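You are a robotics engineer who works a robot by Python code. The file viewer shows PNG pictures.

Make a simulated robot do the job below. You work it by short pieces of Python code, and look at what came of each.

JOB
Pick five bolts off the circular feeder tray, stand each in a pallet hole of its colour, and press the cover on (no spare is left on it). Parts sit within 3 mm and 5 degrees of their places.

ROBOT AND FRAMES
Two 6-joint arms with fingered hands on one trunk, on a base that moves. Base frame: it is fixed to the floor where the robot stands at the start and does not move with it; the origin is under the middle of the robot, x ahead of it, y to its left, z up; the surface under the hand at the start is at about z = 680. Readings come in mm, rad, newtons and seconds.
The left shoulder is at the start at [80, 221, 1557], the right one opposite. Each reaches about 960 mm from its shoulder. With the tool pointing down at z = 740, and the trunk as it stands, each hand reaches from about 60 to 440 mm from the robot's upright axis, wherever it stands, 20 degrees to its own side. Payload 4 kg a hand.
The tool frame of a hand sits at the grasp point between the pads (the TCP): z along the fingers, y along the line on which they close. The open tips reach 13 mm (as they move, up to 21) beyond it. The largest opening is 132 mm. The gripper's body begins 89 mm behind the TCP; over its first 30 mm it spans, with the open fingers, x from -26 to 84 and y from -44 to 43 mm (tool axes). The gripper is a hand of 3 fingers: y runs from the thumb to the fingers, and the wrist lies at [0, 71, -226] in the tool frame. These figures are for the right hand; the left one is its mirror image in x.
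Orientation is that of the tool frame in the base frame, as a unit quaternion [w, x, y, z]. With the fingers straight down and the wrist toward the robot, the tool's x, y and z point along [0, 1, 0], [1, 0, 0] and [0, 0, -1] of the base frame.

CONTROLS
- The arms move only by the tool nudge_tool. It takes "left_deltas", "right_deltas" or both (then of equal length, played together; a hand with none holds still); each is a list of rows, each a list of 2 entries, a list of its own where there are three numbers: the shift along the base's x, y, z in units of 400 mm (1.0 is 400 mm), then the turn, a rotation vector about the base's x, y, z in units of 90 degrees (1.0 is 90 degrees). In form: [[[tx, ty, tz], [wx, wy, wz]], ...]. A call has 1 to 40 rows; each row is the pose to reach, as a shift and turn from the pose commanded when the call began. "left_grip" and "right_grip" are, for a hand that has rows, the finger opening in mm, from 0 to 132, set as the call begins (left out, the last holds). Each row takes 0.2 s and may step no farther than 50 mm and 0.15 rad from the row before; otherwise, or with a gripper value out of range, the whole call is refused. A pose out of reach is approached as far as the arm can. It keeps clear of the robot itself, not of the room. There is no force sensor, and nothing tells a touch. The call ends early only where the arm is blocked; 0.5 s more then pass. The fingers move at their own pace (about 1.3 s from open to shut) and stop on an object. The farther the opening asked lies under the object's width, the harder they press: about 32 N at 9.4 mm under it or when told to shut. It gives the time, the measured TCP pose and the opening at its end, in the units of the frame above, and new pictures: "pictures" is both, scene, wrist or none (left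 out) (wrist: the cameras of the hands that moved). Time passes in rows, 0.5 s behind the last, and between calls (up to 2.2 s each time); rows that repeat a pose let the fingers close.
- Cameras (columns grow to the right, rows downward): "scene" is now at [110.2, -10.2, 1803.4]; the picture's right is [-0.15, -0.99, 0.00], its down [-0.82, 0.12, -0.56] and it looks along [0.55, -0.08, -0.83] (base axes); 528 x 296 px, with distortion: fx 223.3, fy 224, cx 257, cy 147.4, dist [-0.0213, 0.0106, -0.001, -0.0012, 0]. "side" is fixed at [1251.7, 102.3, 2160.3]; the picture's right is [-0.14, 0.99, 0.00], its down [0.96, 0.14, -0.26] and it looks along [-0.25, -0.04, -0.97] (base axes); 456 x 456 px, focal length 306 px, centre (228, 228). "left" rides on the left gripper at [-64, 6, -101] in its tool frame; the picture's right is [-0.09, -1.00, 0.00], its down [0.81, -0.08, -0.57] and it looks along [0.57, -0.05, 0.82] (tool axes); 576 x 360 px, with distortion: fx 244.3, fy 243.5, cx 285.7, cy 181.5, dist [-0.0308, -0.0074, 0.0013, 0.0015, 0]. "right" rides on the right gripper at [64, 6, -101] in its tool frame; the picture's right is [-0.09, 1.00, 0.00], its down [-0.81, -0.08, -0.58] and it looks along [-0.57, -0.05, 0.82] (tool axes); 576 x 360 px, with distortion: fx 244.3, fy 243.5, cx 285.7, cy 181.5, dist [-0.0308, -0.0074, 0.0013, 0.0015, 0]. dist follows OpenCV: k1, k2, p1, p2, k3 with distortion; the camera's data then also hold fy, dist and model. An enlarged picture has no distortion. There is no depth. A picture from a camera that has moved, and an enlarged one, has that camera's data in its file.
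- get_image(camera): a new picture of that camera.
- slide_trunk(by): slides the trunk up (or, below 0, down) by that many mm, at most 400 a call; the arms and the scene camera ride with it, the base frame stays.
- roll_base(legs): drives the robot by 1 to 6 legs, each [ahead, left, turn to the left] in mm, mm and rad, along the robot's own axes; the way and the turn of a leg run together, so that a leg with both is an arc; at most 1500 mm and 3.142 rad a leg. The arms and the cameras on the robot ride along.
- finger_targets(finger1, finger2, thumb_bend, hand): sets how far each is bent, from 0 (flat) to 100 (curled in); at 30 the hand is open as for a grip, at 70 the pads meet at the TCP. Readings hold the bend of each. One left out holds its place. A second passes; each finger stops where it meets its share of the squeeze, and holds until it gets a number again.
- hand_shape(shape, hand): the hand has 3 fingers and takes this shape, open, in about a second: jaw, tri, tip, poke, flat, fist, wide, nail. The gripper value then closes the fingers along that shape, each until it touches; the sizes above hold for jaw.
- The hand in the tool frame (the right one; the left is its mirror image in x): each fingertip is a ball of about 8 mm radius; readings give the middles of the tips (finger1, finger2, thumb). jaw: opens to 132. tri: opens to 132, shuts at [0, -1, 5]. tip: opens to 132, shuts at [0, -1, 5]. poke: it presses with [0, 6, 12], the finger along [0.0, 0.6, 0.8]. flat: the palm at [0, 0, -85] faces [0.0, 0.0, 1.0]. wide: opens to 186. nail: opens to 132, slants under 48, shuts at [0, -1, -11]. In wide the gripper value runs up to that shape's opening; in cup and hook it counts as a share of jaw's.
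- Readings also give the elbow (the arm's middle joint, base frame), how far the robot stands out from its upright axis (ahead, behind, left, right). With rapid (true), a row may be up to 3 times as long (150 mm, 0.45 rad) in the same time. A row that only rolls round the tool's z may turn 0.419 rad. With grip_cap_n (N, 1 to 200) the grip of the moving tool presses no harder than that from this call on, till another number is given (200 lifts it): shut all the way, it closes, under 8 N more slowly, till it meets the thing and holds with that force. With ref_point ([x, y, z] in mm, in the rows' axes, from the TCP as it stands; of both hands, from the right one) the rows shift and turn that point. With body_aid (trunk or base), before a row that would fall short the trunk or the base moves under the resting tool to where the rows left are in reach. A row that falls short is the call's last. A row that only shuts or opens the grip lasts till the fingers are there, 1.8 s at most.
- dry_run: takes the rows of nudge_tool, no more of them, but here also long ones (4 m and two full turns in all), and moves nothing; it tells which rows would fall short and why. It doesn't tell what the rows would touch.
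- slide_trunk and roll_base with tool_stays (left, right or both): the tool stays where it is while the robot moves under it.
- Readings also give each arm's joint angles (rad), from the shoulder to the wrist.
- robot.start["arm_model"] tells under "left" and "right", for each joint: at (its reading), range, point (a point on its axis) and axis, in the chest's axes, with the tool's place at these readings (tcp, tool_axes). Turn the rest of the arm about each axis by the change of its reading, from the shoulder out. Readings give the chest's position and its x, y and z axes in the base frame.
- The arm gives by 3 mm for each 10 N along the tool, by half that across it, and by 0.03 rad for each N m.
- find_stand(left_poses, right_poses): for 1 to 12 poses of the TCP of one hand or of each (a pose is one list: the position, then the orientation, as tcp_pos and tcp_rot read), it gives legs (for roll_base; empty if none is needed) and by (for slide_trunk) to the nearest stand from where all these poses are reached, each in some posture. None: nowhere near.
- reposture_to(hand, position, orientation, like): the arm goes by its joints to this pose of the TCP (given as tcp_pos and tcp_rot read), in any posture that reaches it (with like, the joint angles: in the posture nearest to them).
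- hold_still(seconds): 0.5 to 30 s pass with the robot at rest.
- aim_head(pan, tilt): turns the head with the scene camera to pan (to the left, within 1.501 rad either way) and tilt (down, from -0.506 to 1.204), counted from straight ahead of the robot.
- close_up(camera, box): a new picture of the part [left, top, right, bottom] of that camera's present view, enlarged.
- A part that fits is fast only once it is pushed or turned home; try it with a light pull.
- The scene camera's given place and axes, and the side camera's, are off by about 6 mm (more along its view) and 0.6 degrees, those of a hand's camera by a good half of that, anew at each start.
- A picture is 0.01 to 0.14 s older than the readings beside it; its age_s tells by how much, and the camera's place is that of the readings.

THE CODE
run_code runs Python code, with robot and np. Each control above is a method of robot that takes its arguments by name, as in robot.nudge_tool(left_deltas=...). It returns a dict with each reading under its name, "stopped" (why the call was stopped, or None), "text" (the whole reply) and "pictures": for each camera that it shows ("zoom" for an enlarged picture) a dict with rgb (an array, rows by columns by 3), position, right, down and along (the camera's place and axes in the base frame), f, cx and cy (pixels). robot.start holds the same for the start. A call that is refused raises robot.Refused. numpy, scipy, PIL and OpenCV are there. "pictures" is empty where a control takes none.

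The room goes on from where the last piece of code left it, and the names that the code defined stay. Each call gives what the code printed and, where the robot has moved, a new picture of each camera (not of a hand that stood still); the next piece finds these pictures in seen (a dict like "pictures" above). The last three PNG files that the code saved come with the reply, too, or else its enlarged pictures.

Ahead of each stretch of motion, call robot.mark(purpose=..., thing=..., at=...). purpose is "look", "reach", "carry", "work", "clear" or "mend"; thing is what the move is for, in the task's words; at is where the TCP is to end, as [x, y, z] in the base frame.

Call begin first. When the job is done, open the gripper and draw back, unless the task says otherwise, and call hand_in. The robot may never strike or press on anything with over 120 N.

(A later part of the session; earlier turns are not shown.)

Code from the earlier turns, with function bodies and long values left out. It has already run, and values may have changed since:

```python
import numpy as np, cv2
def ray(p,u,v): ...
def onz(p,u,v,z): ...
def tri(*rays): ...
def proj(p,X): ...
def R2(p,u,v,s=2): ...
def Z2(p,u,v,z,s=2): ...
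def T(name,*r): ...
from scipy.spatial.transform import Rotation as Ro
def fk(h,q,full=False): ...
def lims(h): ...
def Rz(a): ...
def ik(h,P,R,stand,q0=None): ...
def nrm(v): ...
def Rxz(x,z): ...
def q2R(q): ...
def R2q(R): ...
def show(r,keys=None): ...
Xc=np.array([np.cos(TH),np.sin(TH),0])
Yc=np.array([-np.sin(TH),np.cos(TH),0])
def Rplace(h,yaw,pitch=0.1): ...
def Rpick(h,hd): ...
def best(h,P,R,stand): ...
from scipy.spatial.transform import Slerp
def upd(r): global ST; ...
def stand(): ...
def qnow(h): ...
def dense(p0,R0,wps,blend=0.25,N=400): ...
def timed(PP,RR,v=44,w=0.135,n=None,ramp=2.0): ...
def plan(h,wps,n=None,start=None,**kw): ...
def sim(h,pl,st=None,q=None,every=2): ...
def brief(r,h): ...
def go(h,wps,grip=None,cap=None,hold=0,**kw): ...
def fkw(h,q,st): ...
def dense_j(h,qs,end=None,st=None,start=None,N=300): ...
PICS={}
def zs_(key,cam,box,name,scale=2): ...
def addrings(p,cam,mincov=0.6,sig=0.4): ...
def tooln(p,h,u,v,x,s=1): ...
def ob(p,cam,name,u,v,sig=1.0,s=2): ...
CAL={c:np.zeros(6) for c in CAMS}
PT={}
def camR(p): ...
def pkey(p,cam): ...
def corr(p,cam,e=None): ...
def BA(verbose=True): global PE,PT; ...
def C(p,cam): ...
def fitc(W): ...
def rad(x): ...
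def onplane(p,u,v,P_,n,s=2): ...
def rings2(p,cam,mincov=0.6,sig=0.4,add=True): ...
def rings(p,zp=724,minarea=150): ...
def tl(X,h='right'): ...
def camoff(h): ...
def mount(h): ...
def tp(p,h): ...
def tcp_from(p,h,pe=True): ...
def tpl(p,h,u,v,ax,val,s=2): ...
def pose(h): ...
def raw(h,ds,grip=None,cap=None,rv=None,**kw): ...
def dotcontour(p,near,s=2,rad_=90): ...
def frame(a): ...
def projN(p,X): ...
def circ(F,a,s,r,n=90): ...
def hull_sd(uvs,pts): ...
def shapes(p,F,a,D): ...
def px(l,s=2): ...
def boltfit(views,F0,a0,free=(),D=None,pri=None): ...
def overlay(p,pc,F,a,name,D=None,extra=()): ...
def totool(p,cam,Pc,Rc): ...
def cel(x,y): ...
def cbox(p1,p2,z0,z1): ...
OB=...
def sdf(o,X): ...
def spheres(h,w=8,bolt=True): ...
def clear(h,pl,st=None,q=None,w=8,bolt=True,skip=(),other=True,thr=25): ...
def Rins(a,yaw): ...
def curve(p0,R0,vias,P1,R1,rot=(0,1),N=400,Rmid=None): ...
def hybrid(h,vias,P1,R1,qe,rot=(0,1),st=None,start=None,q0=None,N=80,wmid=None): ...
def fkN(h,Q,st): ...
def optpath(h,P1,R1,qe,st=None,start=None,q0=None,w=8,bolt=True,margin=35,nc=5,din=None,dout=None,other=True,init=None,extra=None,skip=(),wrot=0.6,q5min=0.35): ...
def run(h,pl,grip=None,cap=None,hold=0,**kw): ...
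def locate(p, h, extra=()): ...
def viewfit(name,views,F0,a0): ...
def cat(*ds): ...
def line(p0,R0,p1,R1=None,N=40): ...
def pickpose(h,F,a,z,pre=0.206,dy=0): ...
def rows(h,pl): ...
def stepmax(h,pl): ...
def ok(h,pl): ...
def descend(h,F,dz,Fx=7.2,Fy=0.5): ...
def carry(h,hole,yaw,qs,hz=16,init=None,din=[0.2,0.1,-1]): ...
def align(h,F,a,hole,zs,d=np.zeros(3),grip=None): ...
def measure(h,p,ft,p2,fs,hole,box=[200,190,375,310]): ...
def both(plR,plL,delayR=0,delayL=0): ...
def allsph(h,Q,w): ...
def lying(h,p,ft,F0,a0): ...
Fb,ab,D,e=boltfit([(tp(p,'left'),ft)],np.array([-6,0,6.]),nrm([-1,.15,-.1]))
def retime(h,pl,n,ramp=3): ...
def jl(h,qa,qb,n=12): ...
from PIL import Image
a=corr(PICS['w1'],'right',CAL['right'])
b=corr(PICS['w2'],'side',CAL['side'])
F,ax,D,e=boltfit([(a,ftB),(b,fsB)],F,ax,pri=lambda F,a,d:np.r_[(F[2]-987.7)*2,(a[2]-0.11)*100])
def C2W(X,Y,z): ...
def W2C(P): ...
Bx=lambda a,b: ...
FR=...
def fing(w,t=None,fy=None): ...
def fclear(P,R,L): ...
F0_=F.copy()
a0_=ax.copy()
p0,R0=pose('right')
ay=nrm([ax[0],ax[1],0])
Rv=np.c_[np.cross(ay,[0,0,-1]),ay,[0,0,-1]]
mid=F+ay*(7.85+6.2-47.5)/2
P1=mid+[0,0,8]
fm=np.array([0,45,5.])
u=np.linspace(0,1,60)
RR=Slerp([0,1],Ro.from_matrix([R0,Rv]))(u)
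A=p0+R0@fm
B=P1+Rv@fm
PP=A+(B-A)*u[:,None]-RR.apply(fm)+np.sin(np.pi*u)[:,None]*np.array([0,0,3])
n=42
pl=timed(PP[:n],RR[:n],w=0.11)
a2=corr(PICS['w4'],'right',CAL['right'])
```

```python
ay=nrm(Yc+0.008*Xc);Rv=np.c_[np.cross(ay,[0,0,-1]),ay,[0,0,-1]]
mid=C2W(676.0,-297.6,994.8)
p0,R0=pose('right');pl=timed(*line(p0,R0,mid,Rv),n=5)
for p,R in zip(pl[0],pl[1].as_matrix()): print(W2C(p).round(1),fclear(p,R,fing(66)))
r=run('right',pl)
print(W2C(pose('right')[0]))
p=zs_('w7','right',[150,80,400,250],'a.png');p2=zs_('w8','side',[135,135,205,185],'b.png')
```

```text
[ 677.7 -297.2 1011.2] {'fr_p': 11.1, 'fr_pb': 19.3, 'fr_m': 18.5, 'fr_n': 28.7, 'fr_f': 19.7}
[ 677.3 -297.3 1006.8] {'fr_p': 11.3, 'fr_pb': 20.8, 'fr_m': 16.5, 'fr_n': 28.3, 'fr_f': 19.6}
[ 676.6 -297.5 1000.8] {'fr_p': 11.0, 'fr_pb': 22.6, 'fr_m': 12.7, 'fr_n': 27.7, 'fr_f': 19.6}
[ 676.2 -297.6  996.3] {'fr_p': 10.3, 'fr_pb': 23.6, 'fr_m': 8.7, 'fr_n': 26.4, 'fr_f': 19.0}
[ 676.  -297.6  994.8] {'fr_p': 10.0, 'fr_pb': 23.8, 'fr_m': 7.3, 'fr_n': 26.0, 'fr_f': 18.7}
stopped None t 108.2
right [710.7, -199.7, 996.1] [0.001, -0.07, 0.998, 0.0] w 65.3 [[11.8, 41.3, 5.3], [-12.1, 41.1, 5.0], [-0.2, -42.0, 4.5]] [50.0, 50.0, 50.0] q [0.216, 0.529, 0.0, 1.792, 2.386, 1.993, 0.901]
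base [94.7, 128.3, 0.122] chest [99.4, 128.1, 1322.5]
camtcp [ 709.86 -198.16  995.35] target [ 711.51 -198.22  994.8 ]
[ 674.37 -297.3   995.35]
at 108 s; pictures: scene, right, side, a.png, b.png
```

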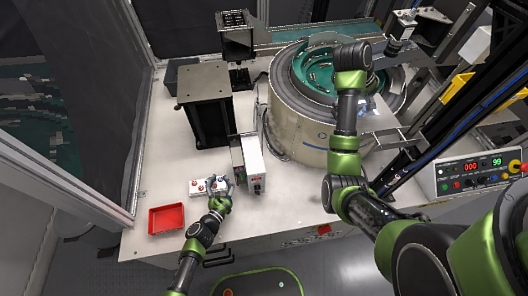

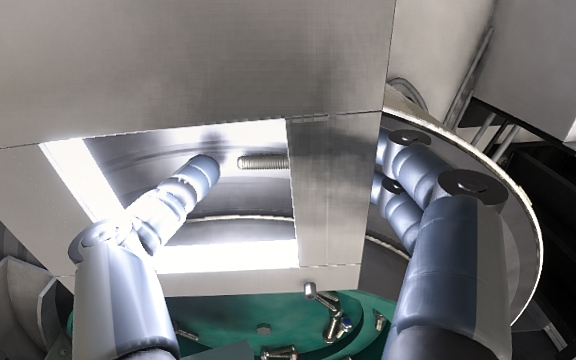

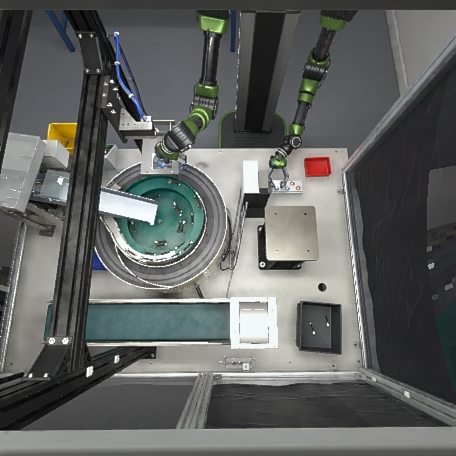

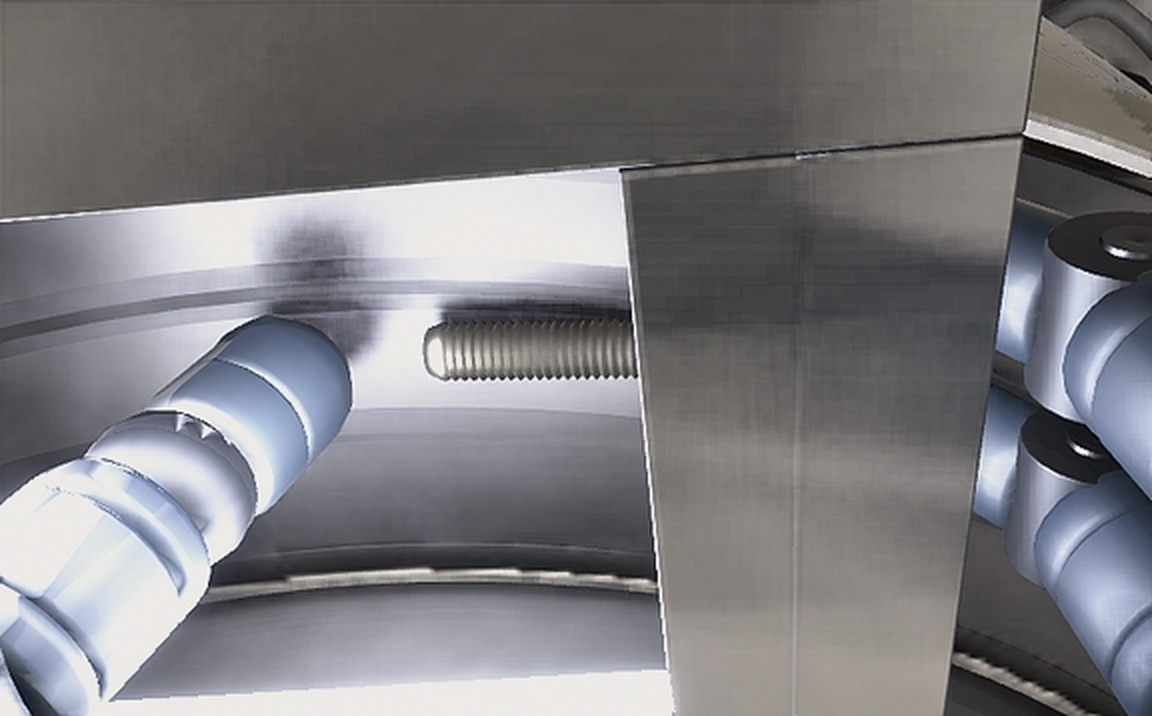

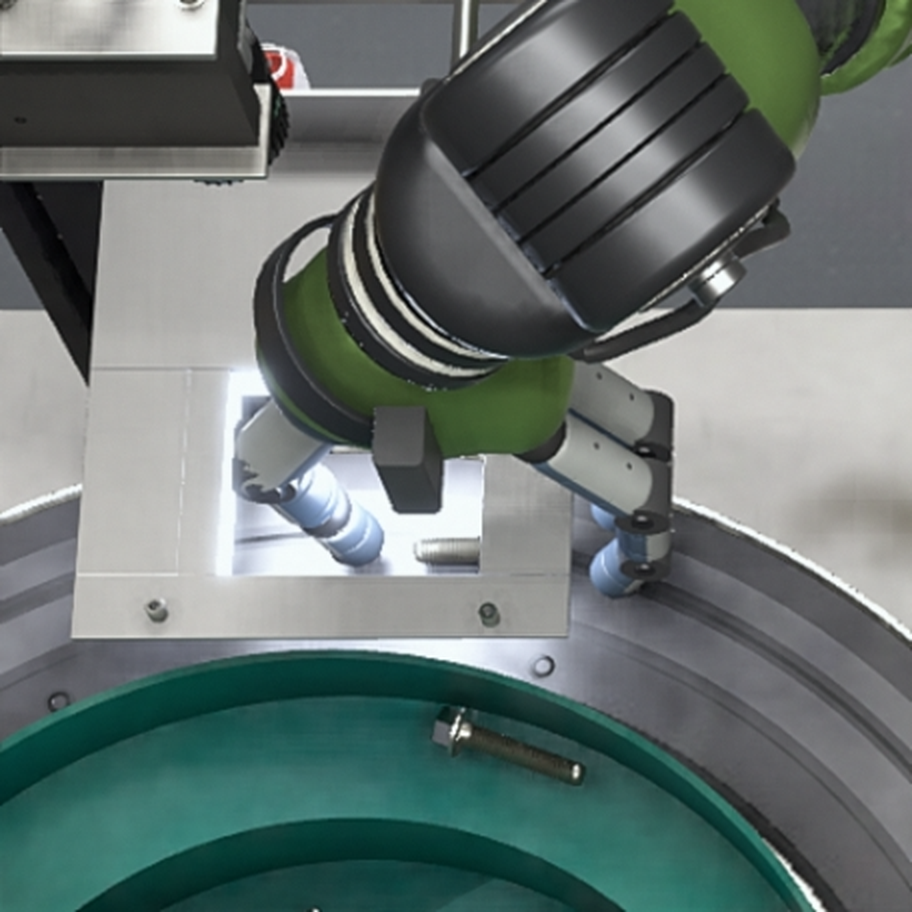

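```python
t7=tp(PICS['w7'],'right');Pc,Rc=tcp_from(PICS['w7'],'right',False)
a3=corr(PICS['w7'],'right',CAL['right']);b3=corr(PICS['w8'],'side',CAL['side'])
for u,v,z in[(432,351,983.6),(632,347,985.8)]:
    X=Z2(a3,u,v,z);print(W2C(X),Rc.T@(X-Pc))
X,e=tri(R2(a3,432,351),R2(a2,492,262),R2(b3,419,551));print(W2C(X),e,Rc.T@(X-Pc))
X,e=tri(R2(a3,432,351),R2(b3,419,551));print(W2C(X),e,Rc.T@(X-Pc))
print('thumb pred',(proj(t7,[-.2,-42,4.5])+.5)*2-.5,(proj(b3,Pc+Rc@[-.2,-42,4.5])+.5)*2-.5,(proj(b3,Pc+Rc@[-12.1,41.1,5])+.5)*2-.5)
X,e=tri(R2(a3,291,378),R2(b3,360,542));print('thumb',W2C(X),e,Rc.T@(X-Pc))
```

```text
[ 674.61 -320.43  983.6 ] [ -0.31 -23.12  11.78]
[ 675.01 -294.45  985.8 ] [-0.61  2.86  9.55]
[ 675.28 -320.46  983.07] [0.35, 0.43, 0.43] [ -0.98 -23.15  12.31]
[ 675.13 -320.4   982.67] [0.29, 0.29] [ -0.82 -23.08  12.71]
thumb pred [273.11 391.13] [353.88 537.47] [614.03 572.24]
thumb [ 674.51 -337.93  987.87] [0.03, 0.03] [ -0.29 -40.63   7.52]
at 108 s; pictures: none, as the robot has not moved
```

```python
r=raw('right',[[0,0,0]]*4,grip=30,cap=4)
p=zs_('w9','right',[150,80,400,250],'a.png');p2=zs_('w10','side',[135,135,205,185],'b.png')
```

```text
stopped None t 109.6
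right [710.9, -199.5, 996.5] [0.002, -0.07, 0.998, -0.001] w 39.6 [[11.3, 27.1, 5.3], [-11.2, 29.5, 4.8], [-0.5, -27.6, 4.0]] [58.0, 57.0, 58.0] q [0.215, 0.529, 0.0, 1.792, 2.384, 1.993, 0.901]
base [94.7, 128.3, 0.122] chest [99.4, 128.2, 1322.5]
camtcp [ 709.98 -197.95  995.83]
at 110 s; pictures: scene, right, side, a.png, b.png
```

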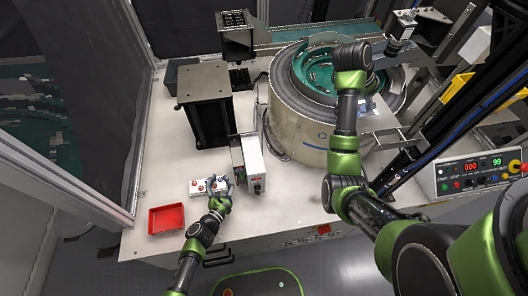

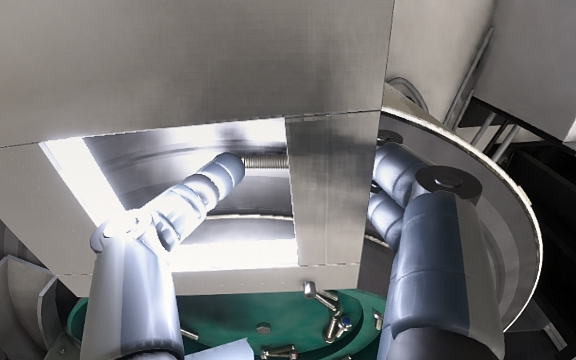

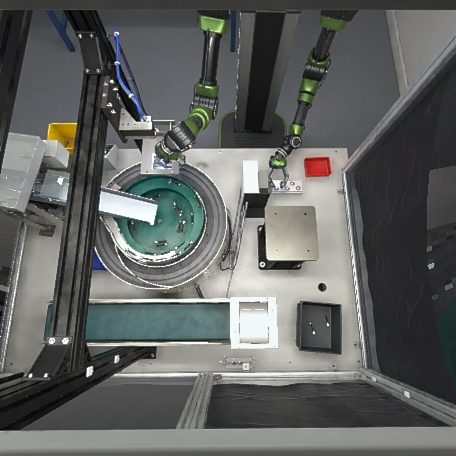

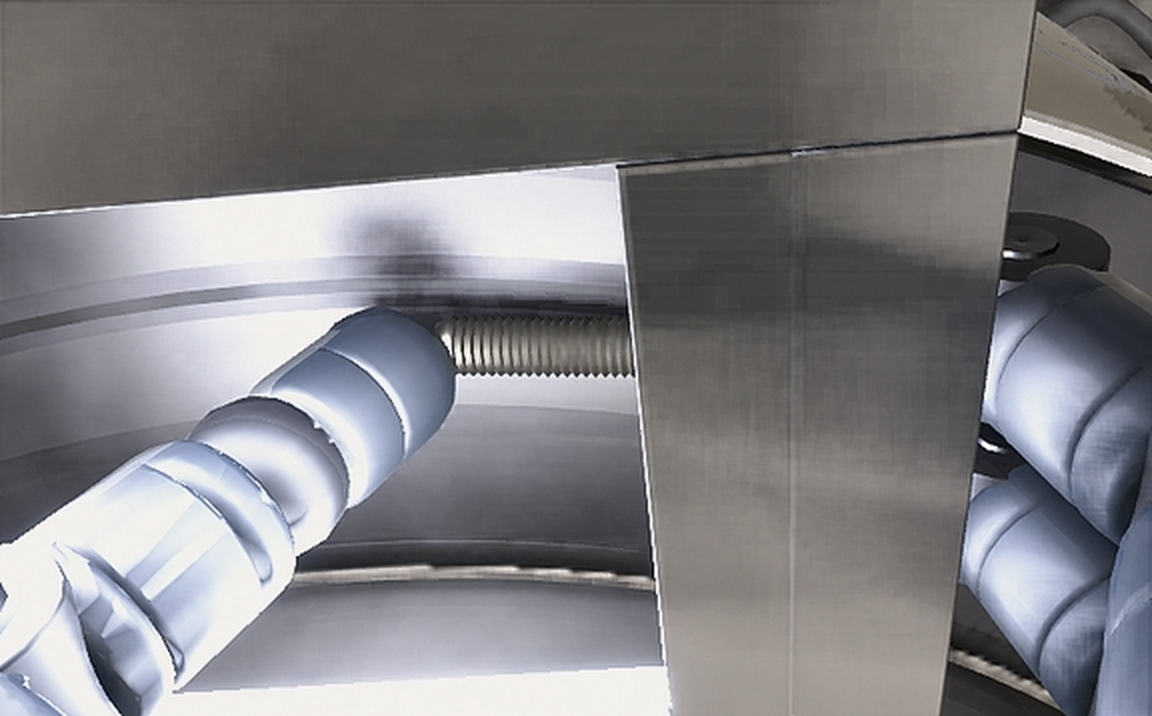

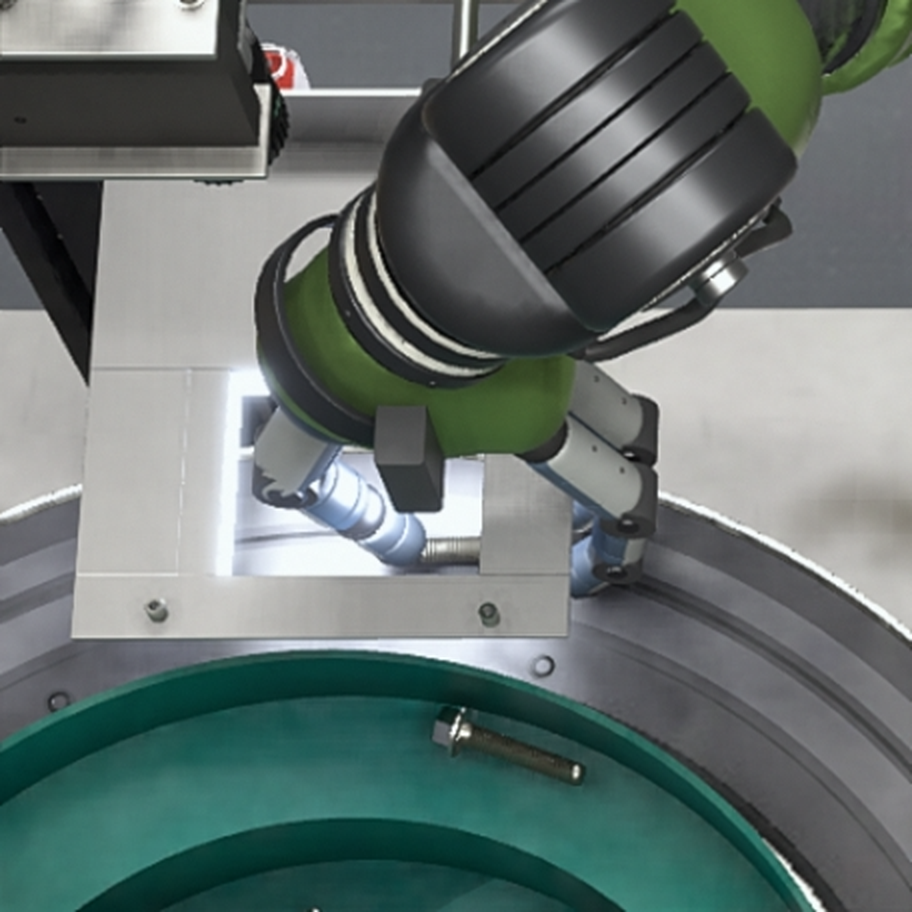

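```python
d=19*Yc+8*Xc
robot.mark(purpose='work',thing='last red bolt: slide it out from under the light frame',at=(pose('right')[0]+d).round(1).tolist())
r=raw('right',[d*u for u in(.1,.35,.65,.9,1)])
print(W2C(pose('right')[0]))
p=zs_('w11','right',[150,80,400,250],'a.png');p2=zs_('w12','side',[135,135,205,185],'b.png')
```

```text
stopped None t 111.2
right [716.8, -177.5, 995.5] [0.001, -0.07, 0.998, -0.001] w 30.6 [[11.7, 22.4, 4.7], [-12.2, 23.6, 5.4], [-0.4, -22.1, 2.8]] [61.0, 61.0, 61.0] q [0.175, 0.536, 0.0, 1.777, 2.37, 2.009, 0.93]
base [94.7, 128.3, 0.122] chest [99.5, 128.2, 1322.5]
camtcp [ 714.71 -176.93  995.55]
[ 682.2  -276.98  995.55]
at 111 s; pictures: scene, right, side, a.png, b.png
```

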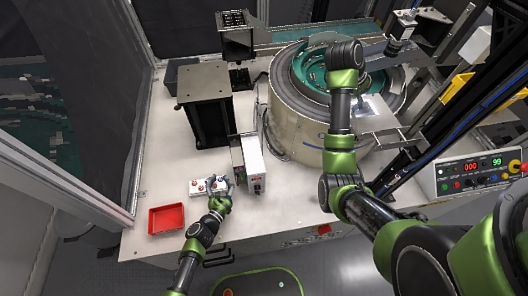

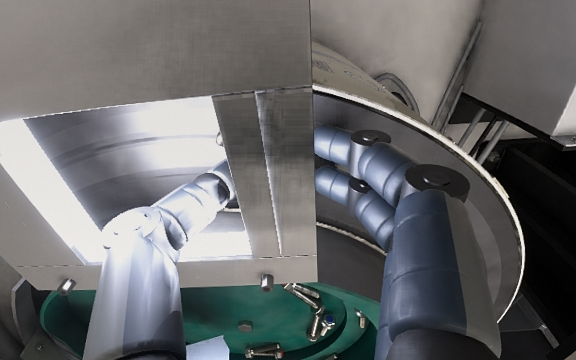

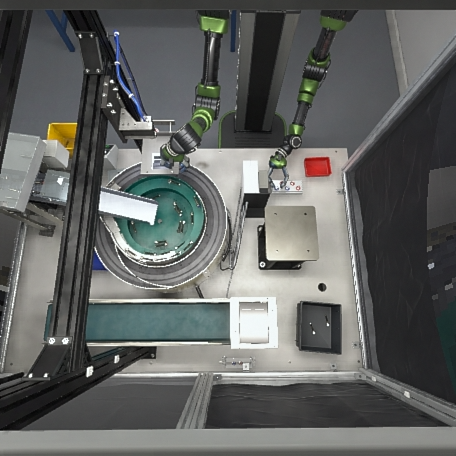

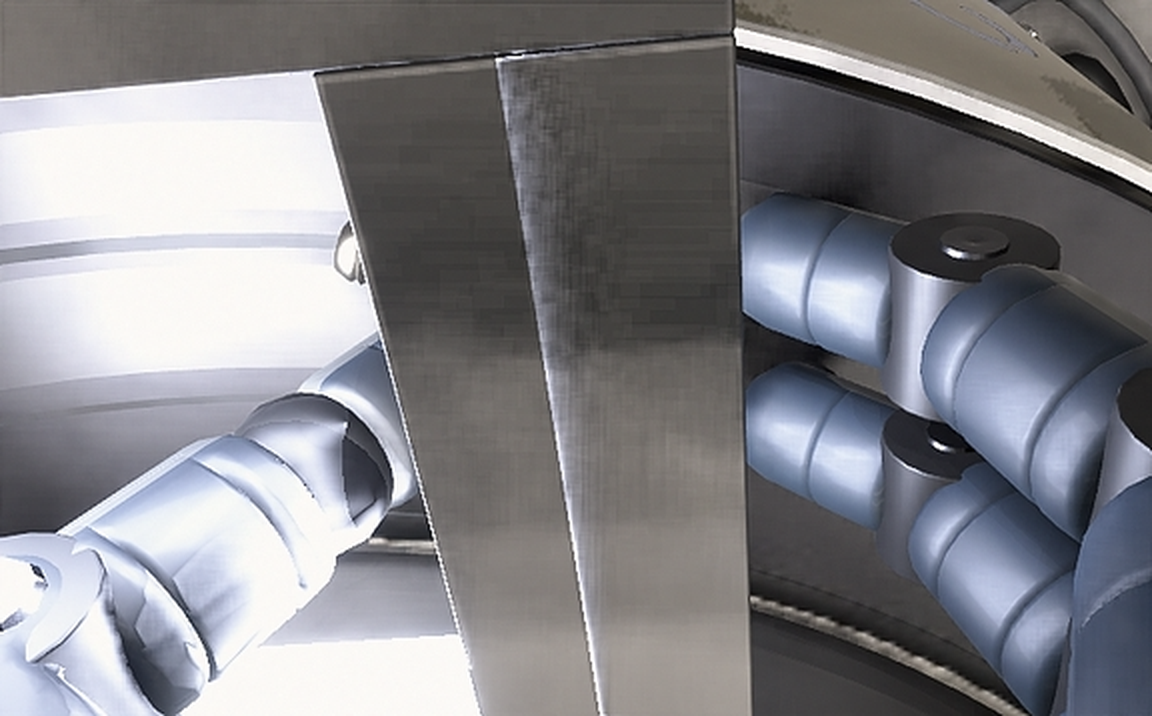

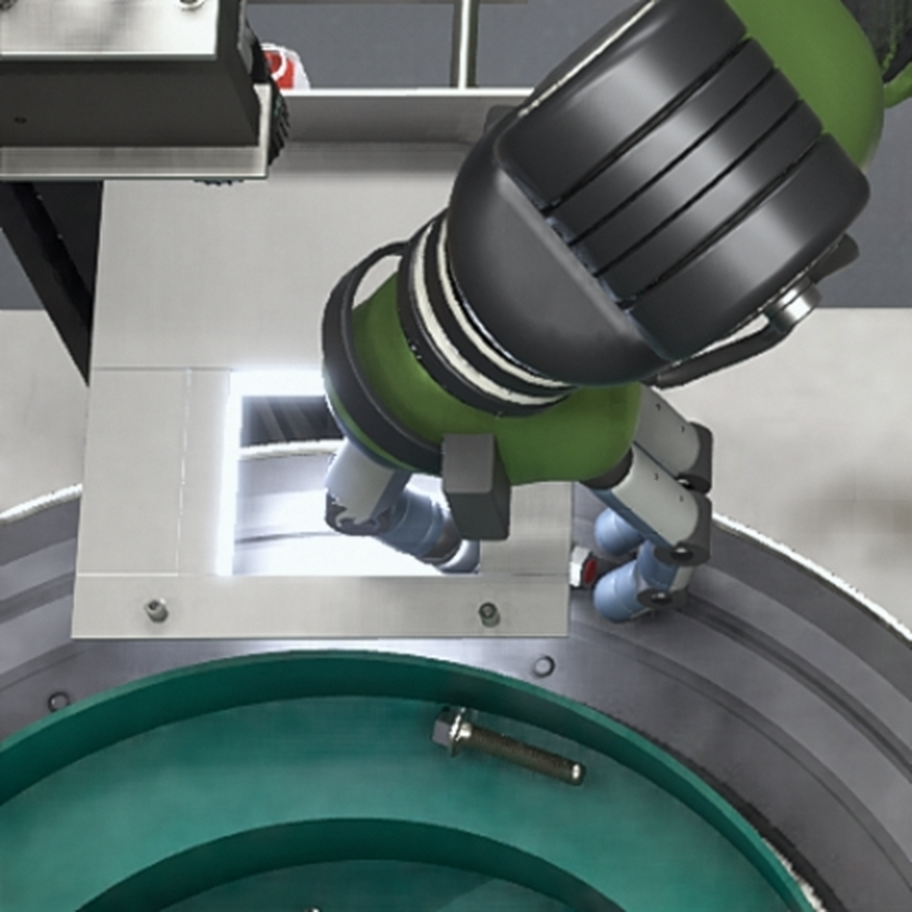

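```python
p3=zs_('w13','scene',[320,88,375,125],'c.png');p2=zs_('w14','side',[160,160,190,190],'b.png');p=zs_('w15','right',[195,110,345,205],'a.png')
a4=corr(PICS['w11'],'right',CAL['right']);b4=corr(PICS['w12'],'side',CAL['side'])
print('tip',W2C(Z2(a4,346,252,983.3)),'dot',W2C(Z2(b4,591,570,989)))
```

```text
tip [ 667.93 -307.88  983.3 ] dot [ 685.19 -263.81  989.  ]
at 111 s; pictures: c.png, b.png, a.png
```

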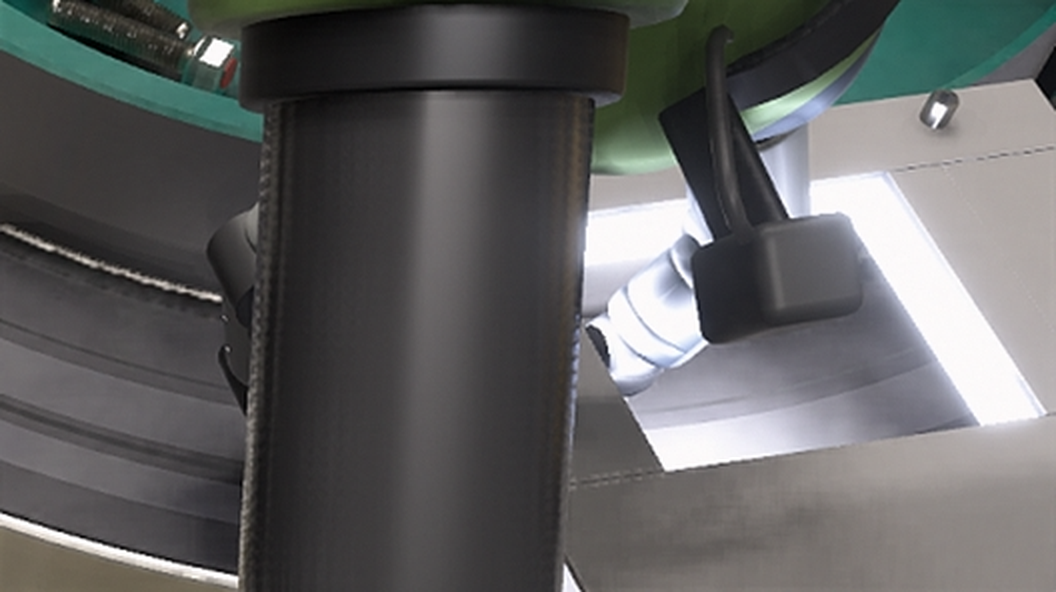

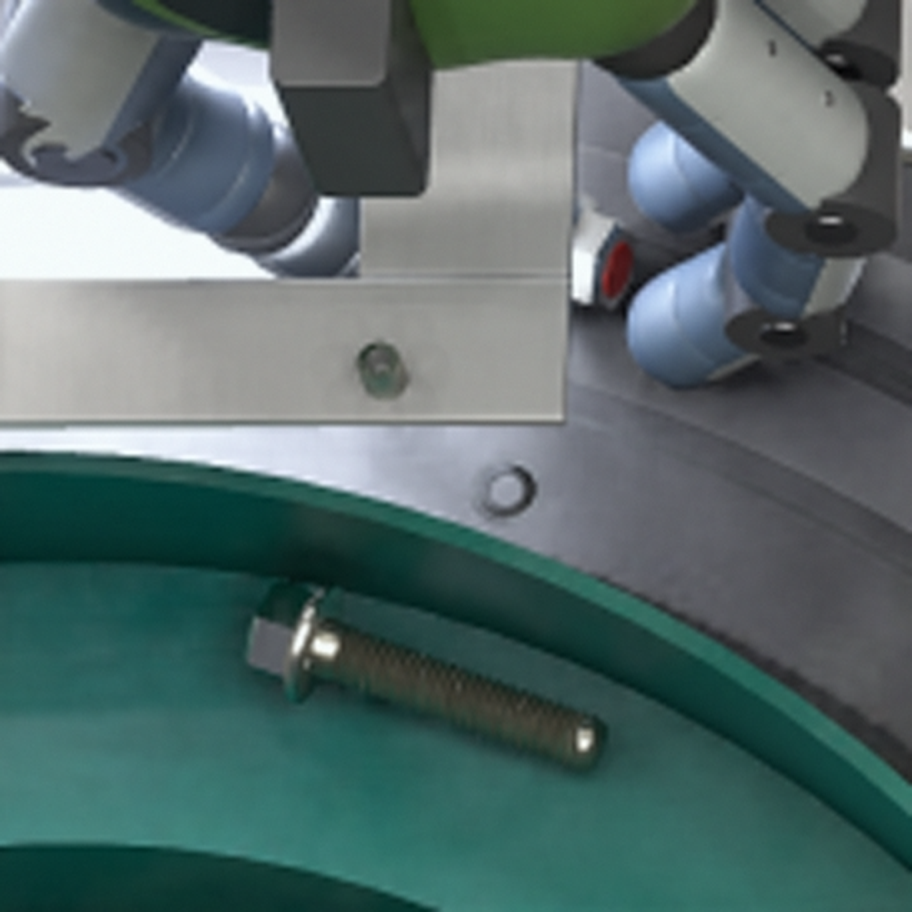

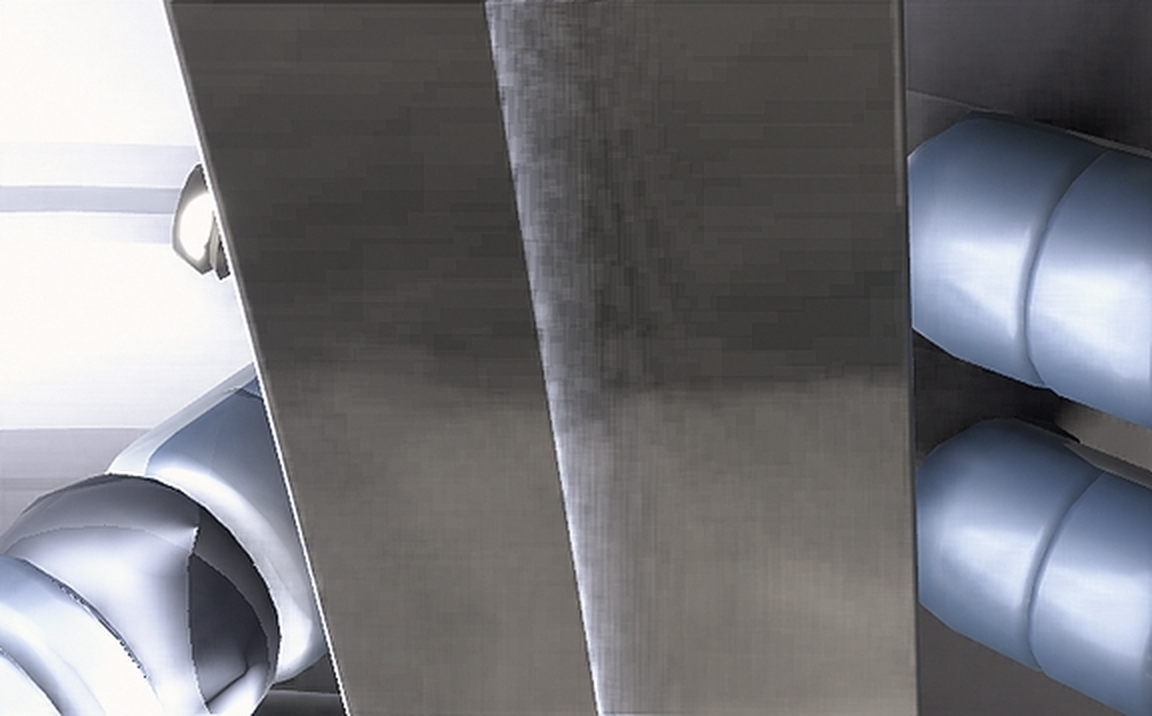

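```python
tipc=np.array([667.9,-307.9]);dotc=np.array([685.2,-263.8]);u2=nrm(dotc-tipc);print(np.degrees(np.arctan2(*u2)))
ay=u2[0]*Xc+u2[1]*Yc
def Rt(ay,tilt):
    R=np.c_[np.cross(ay,[0,0,-1]),ay,[0,0,-1]];return R@Ro.from_rotvec([-np.radians(tilt),0,0]).as_matrix()
R1=Rt(ay,4);print(R1@[0,-42,4.4],R1@[0,41,5])
P1=C2W(*(tipc+u2*23.2),996.8)
p0,R0=pose('right');pl=timed(*line(p0,R0,P1,R1),n=6)
for p,R in zip(pl[0],pl[1].as_matrix()): print(W2C(p).round(1),W2C(p+R@[0,-42,4.4]).round(1),fclear(p,R,fing(66)))
Q=clear('right',pl,w=66,bolt=False,skip=('frame','bar'),thr=50);ok('right',pl)
```

```text
21.419593009139263
[ -9.52 -40.49  -7.32] [ 9.44 40.15 -2.13]
[ 681.8 -277.6  995.6] [ 680.7 -319.5  991.1] {'fr_p': 28.1, 'fr_pb': 24.5, 'fr_m': 26.2, 'fr_n': 30.5, 'fr_f': 14.3}
[ 680.7 -279.3  995.9] [ 676.7 -321.   990.7] {'fr_p': 26.0, 'fr_pb': 26.2, 'fr_m': 24.1, 'fr_n': 25.5, 'fr_f': 19.2}
[ 679.3 -281.6  996.2] [ 671.4 -322.7  990.3] {'fr_p': 21.3, 'fr_pb': 28.0, 'fr_m': 21.7, 'fr_n': 18.7, 'fr_f': 25.8}
[ 677.8 -284.   996.5] [ 666.3 -324.   989.9] {'fr_p': 16.2, 'fr_pb': 29.5, 'fr_m': 19.8, 'fr_n': 11.9, 'fr_f': 30.8}
[ 676.7 -285.7  996.7] [ 662.4 -324.8  989.6] {'fr_p': 12.2, 'fr_pb': 27.0, 'fr_m': 18.6, 'fr_n': 6.9, 'fr_f': 27.1}
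[ 676.4 -286.3  996.8] [ 661.2 -325.   989.5] {'fr_p': 10.8, 'fr_pb': 25.8, 'fr_m': 18.3, 'fr_n': 5.3, 'fr_f': 25.8}
rows 6 ikerr 38.6 maxdq [0.01 0.01 0.01 0.01 0.01 0.06] qend [0.21 0.52 1.75 2.35 2.03 1.18]
{'feeder': (1.9, 5, 10), 'bowl': (29.6, 5, 6), 'fbrk': (38.9, 5, 26), 'icam': (12.3, 5, 19), 'fs1': (27.7, 5, 5)}
right hand would fall short: row 2, 3, 4, 5, 6 (row 2: joint 5 at its end (1 is at the shoulder); short by 3.0 mm and 0.087 rad; the last pose is in reach with the trunk moved by 150.0 mm; with body_aid the robot looks for a place from which the rows are in reach)
at 111 s; pictures: scene, side
```

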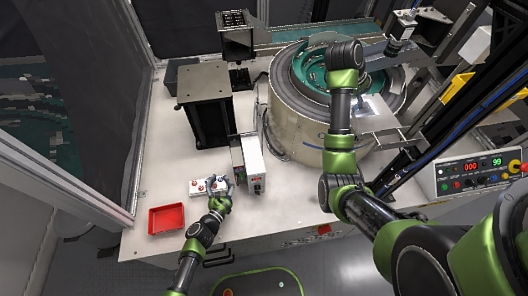

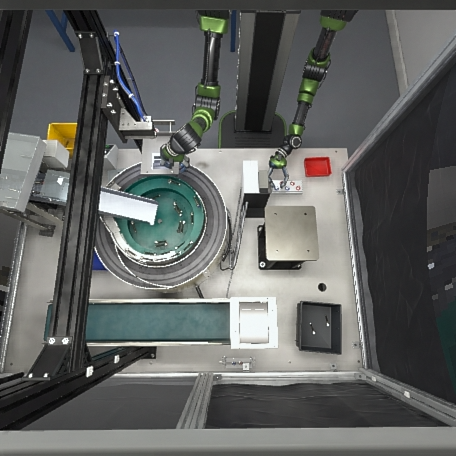

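```python
print(lims('right'),lims('left'))
st0=stand()
Fp=C2W(701,-221,987.7)
Pp,Rp=pickpose('left',Fp,nrm(ay+[0,0,.11]),994)
print('Fb,ab',Fb,ab)
for dz in (0,50,100,150,200):
    st=(st0[0],st0[1],st0[2],st0[3]+dz);o=[]
    for P_,R_ in[(P1,R1),(P1+26*ay,Rt(ay,9)),(P1+50*ay+[0,0,60],Rt(ay,0))]:
        q,e,pts=ik('right',P_,R_,st,qnow('right'));o.append((q.round(2),round(e,1)))
    print(dz,o)
    q,e,_=ik('left',Pp,Rp,st,[-0.85,1.0,0.85,-0.35,-1.27,-2.55]);print('   pick',q,round(e,1))
    for yaw in(0.12,):
        Ri=Rins(ab,yaw);Ppre=PT['H2']+[0,0,-11]-Ri@(Fb-40*ab)
        q,e,_=ik('left',Ppre,Ri,st,[-0.27,-0.23,1.5,1.9,-0.5,-0.5]);print('   ins',q,round(e,1))
```

```text
[[-1.87  1.87]
 [-1.15  2.16]
 [ 0.03  2.57]
 [-2.86  2.86]
 [-2.03  2.03]
 [-3.    3.  ]] [[-1.87  1.87]
 [-1.15  2.16]
 [ 0.03  2.57]
 [-2.86  2.86]
 [-2.03  2.03]
 [-3.    3.  ]]
Fb,ab [-4.23 -1.68  6.78] [-0.99  0.13 -0.1 ]
0 [(array([0.21, 0.52, 1.75, 2.35, 2.03, 1.18]), np.float64(38.6)), (array([0.2 , 0.5 , 1.77, 2.45, 2.03, 1.25]), np.float64(48.0)), (array([0.06, 0.59, 1.77, 2.14, 2.03, 1.11]), np.float64(63.2))]
   pick [-0.85  1.04  0.79 -0.2  -1.16 -2.84] 0.0
   ins [-0.21 -0.31  1.42  2.04 -0.56 -0.65] 0.0
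50 [(array([0.22, 0.48, 1.67, 2.4 , 2.03, 1.28]), np.float64(19.0)), (array([0.21, 0.48, 1.68, 2.5 , 2.03, 1.33]), np.float64(26.8)), (array([0.08, 0.53, 1.72, 2.23, 2.03, 1.22]), np.float64(48.1))]
   pick [-0.85  1.02  0.69 -0.21 -1.04 -2.81] 0.0
   ins [-0.21 -0.22  1.17  2.24 -0.64 -0.9 ] 0.0
100 [(array([0.22, 0.46, 1.57, 2.44, 2.02, 1.38]), np.float64(0.0)), (array([0.21, 0.46, 1.58, 2.53, 2.03, 1.42]), np.float64(4.0)), (array([0.1 , 0.5 , 1.65, 2.3 , 2.03, 1.32]), np.float64(30.7))]
   pick [-0.85  1.04  0.5  -0.24 -0.88 -2.76] 0.0
   ins [-0.21 -0.08  0.83  2.41 -0.78 -1.12] 0.0
150 [(array([0.22, 0.42, 1.49, 2.47, 1.92, 1.46]), np.float64(0.0)), (array([0.21, 0.43, 1.49, 2.56, 1.94, 1.5 ]), np.float64(0.0)), (array([0.1 , 0.48, 1.55, 2.35, 2.03, 1.43]), np.float64(11.2))]
   pick [-0.85  1.11  0.21 -0.3  -0.65 -2.67] 6.0
   ins [-0.21  0.2   0.21  2.56 -1.03 -1.36] 9.3
200 [(array([0.22, 0.4 , 1.37, 2.5 , 1.81, 1.55]), np.float64(0.0)), (array([0.21, 0.4 , 1.38, 2.58, 1.83, 1.58]), np.float64(0.0)), (array([0.1 , 0.46, 1.44, 2.39, 1.99, 1.53]), np.float64(0.0))]
   pick [-0.85  1.04  0.21 -0.35 -0.53 -2.62] 20.4
   ins [-0.22  0.2   0.21  2.53 -0.92 -1.3 ] 42.7
at 111 s; pictures: none, as the robot has not moved
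```

```python
pL,RL=pose('left');print(pL,RL)
L=spheres('left',24,False)
for dz in(0,10,20,40,60,80,110):
    X=L[:,:3]@RL.T+pL+[0,0,dz];print(dz,{k:round(float((sdf(o,X)-L[:,3]).min()),1) for k,o in OB.items() if (sdf(o,X)-L[:,3]).min()<25})
st=(st0[0],st0[1],st0[2],st0[3]+110)
for nm,P_,R_ in[('start',P1,R1),('push',P1+25*ay,Rt(ay,8)),('hop',P1-8*ay+[0,0,24],Rt(ay,-10)),('claw',P1+25*ay+[0,0,7],Rt(ay,-10)),('up',P1+25*ay+[0,0,60],Rt(Yc,-15))]:
    q,e,pts=ik('right',P_,R_,st,qnow('right'));print(nm,q,round(e,1),pts[2])
pl_=robot.get_image(camera='left')['pictures']['left'];Image.fromarray(pl_['rgb']).resize((1152,720),Image.LANCZOS).save('a.png')
p2=zs_('w16','side',[250,150,310,210],'b.png')
```

```text
[622.53 273.12 737.94] [[-0.11 -0.09  0.99]
 [ 0.11  0.99  0.1 ]
 [-0.99  0.12 -0.1 ]]
0 {'table': 20.4, 'grey': 10.7, 'pallet': 4.5, 'h3': 4.6, 'h4': 14.6, 'cable': 2.1, 'gconn': 9.2, 'h1': 3.5}
10 {'grey': 10.7, 'pallet': 14.5, 'h3': 6.4, 'h4': 17.1, 'cable': 2.1, 'gconn': 9.2, 'h1': 6.0}
20 {'grey': 10.7, 'pallet': 24.5, 'h3': 12.7, 'h4': 22.4, 'cable': 2.1, 'gconn': 9.2, 'h1': 11.9}
40 {'grey': 10.7, 'cable': 2.1, 'gconn': 9.2}
60 {'grey': 10.7, 'cable': 2.1, 'gconn': 9.2}
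80 {'grey': 10.7, 'cable': 4.3, 'gconn': 9.3}
110 {'grey': 10.7}
start [0.22 0.46 1.56 2.44 2.   1.39] 0.0 [ 399.58 -100.37 1113.43]
push [0.21 0.46 1.56 2.52 2.03 1.43] 0.0 [ 401.81  -97.24 1114.65]
hop [0.14 0.48 1.53 2.17 2.01 1.34] 0.0 [ 408.12  -83.45 1118.28]
claw [0.08 0.49 1.47 2.18 2.02 1.43] 0.0 [ 410.13  -71.02 1119.74]
up [0.04 0.42 1.71 2.13 1.84 1.07] 0.0 [ 389.1   -63.86 1106.92]
at 111 s; pictures: a.png, b.png
```

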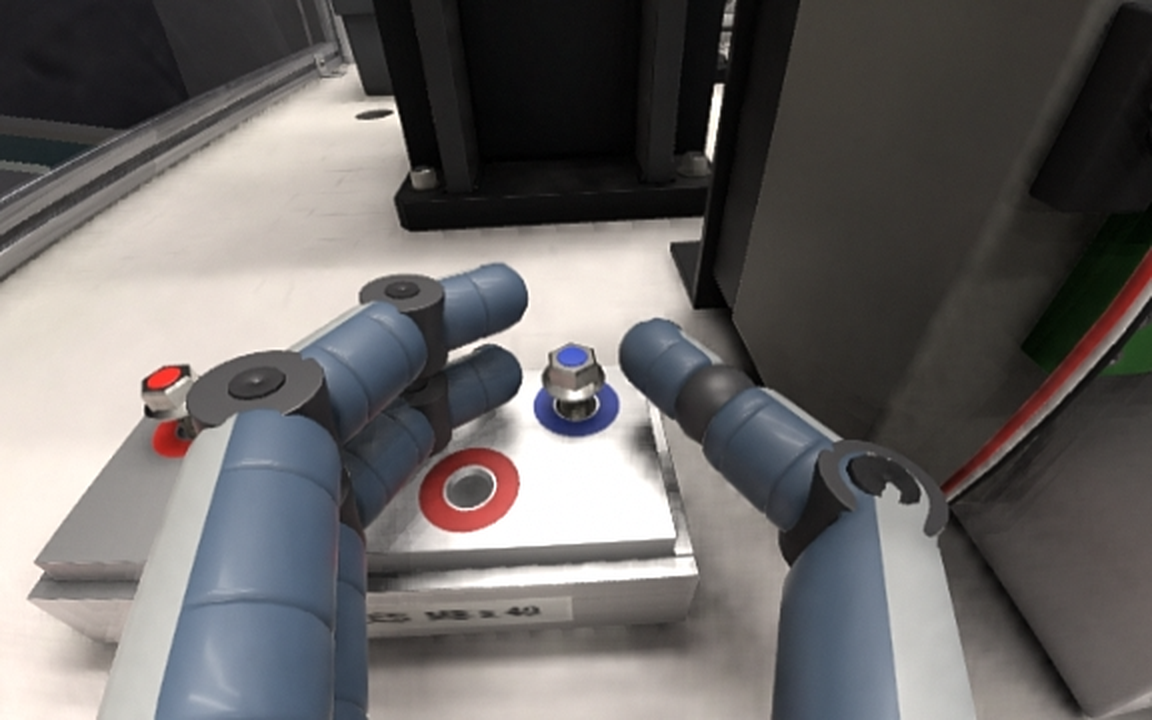

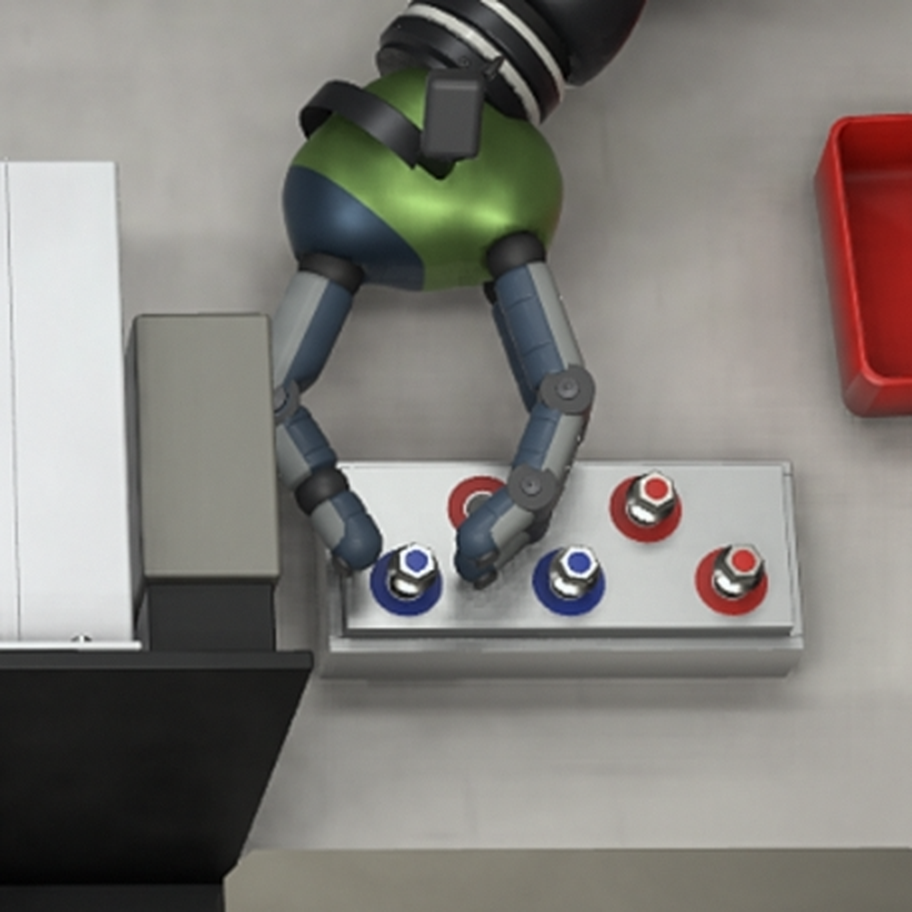

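```python
wp=np.array([[0,0,5],[0,1,16],[-3,7,32],[-10,18,50],[-16,26,62],[-18,29,66]],float)
for d in wp:
    X=L[:,:3]@RL.T+pL+d;print(d,{k:round(float((sdf(o,X)-L[:,3]).min()),1) for k,o in OB.items() if (sdf(o,X)-L[:,3]).min()<25})
robot.mark(purpose='clear',thing='blue bolt seated in the pallet',at=(pL+wp[-1]).round(1).tolist())
r=upd(robot.nudge_tool(left_deltas=[[(d/400).tolist(),[0,0,0]] for d in wp],right_deltas=[[[0,0,0.3/400],[0,0,0]]]*len(wp),right_grip=66));brief(r,['left','right'])
robot.mark(purpose='mend',thing='last red bolt: line the hand up behind its tip again',at=P1.round(1).tolist())
r=upd(robot.slide_trunk(by=120,tool_stays='right'));brief(r,['left','right']);print(W2C(pose('right')[0]))
p=zs_('w17','right',[150,80,400,250],'a.png');p2=zs_('w18','side',[135,135,205,185],'b.png')
```

```text
[0. 0. 5.] {'grey': 10.7, 'pallet': 9.5, 'h3': 4.8, 'h4': 15.4, 'cable': 2.1, 'gconn': 9.2, 'h1': 5.2}
[ 0.  1. 16.] {'grey': 11.6, 'pallet': 20.5, 'h3': 9.2, 'h4': 19.4, 'cable': 3.0, 'gconn': 10.2, 'h1': 9.8}
[-3.  7. 32.] {'grey': 17.9, 'h3': 21.7, 'cable': 9.7, 'gconn': 16.8}
[-10.  18.  50.] {'cable': 22.6}
[-16.  26.  62.] {}
[-18.  29.  66.] {}
stopped None t 113.3
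left [604.4, 302.0, 804.0] [0.667, 0.008, 0.741, 0.075] w 23.9 [[-11.8, 18.8, 5.1], [11.7, 20.1, 7.1], [0.6, -19.6, 3.8]] [63.0, 63.0, 62.0] q [-0.154, -0.363, 0.0, 1.681, 1.684, -0.567, -0.262]
right [716.8, -177.6, 995.6] [0.002, -0.07, 0.998, -0.001] w 65.7 [[12.1, 40.0, 5.7], [-11.4, 41.1, 5.3], [0.5, -42.0, 3.9]] [50.0, 50.0, 50.0] q [0.175, 0.538, 0.0, 1.777, 2.37, 2.009, 0.93]
base [94.7, 128.3, 0.122] chest [99.3, 128.3, 1322.5]
stopped None t 115.7
left [603.3, 302.7, 923.7] [0.667, 0.008, 0.741, 0.075] w 23.9 [[-11.8, 18.8, 5.1], [11.7, 20.1, 7.1], [0.6, -19.6, 3.8]] [63.0, 63.0, 62.0] q [-0.155, -0.363, 0.0, 1.681, 1.681, -0.565, -0.258]
right [716.4, -177.0, 996.0] [0.001, -0.07, 0.998, -0.001] w 65.7 [[12.1, 40.0, 5.7], [-11.4, 41.1, 5.3], [0.5, -42.0, 3.9]] [50.0, 50.0, 50.0] q [0.173, 0.387, 0.0, 1.63, 2.438, 1.791, 1.141]
base [94.7, 128.3, 0.122] chest [98.1, 128.6, 1441.8]
[ 683.05 -276.89  995.38]
at 116 s; pictures: scene, right, left, side, a.png, b.png
```

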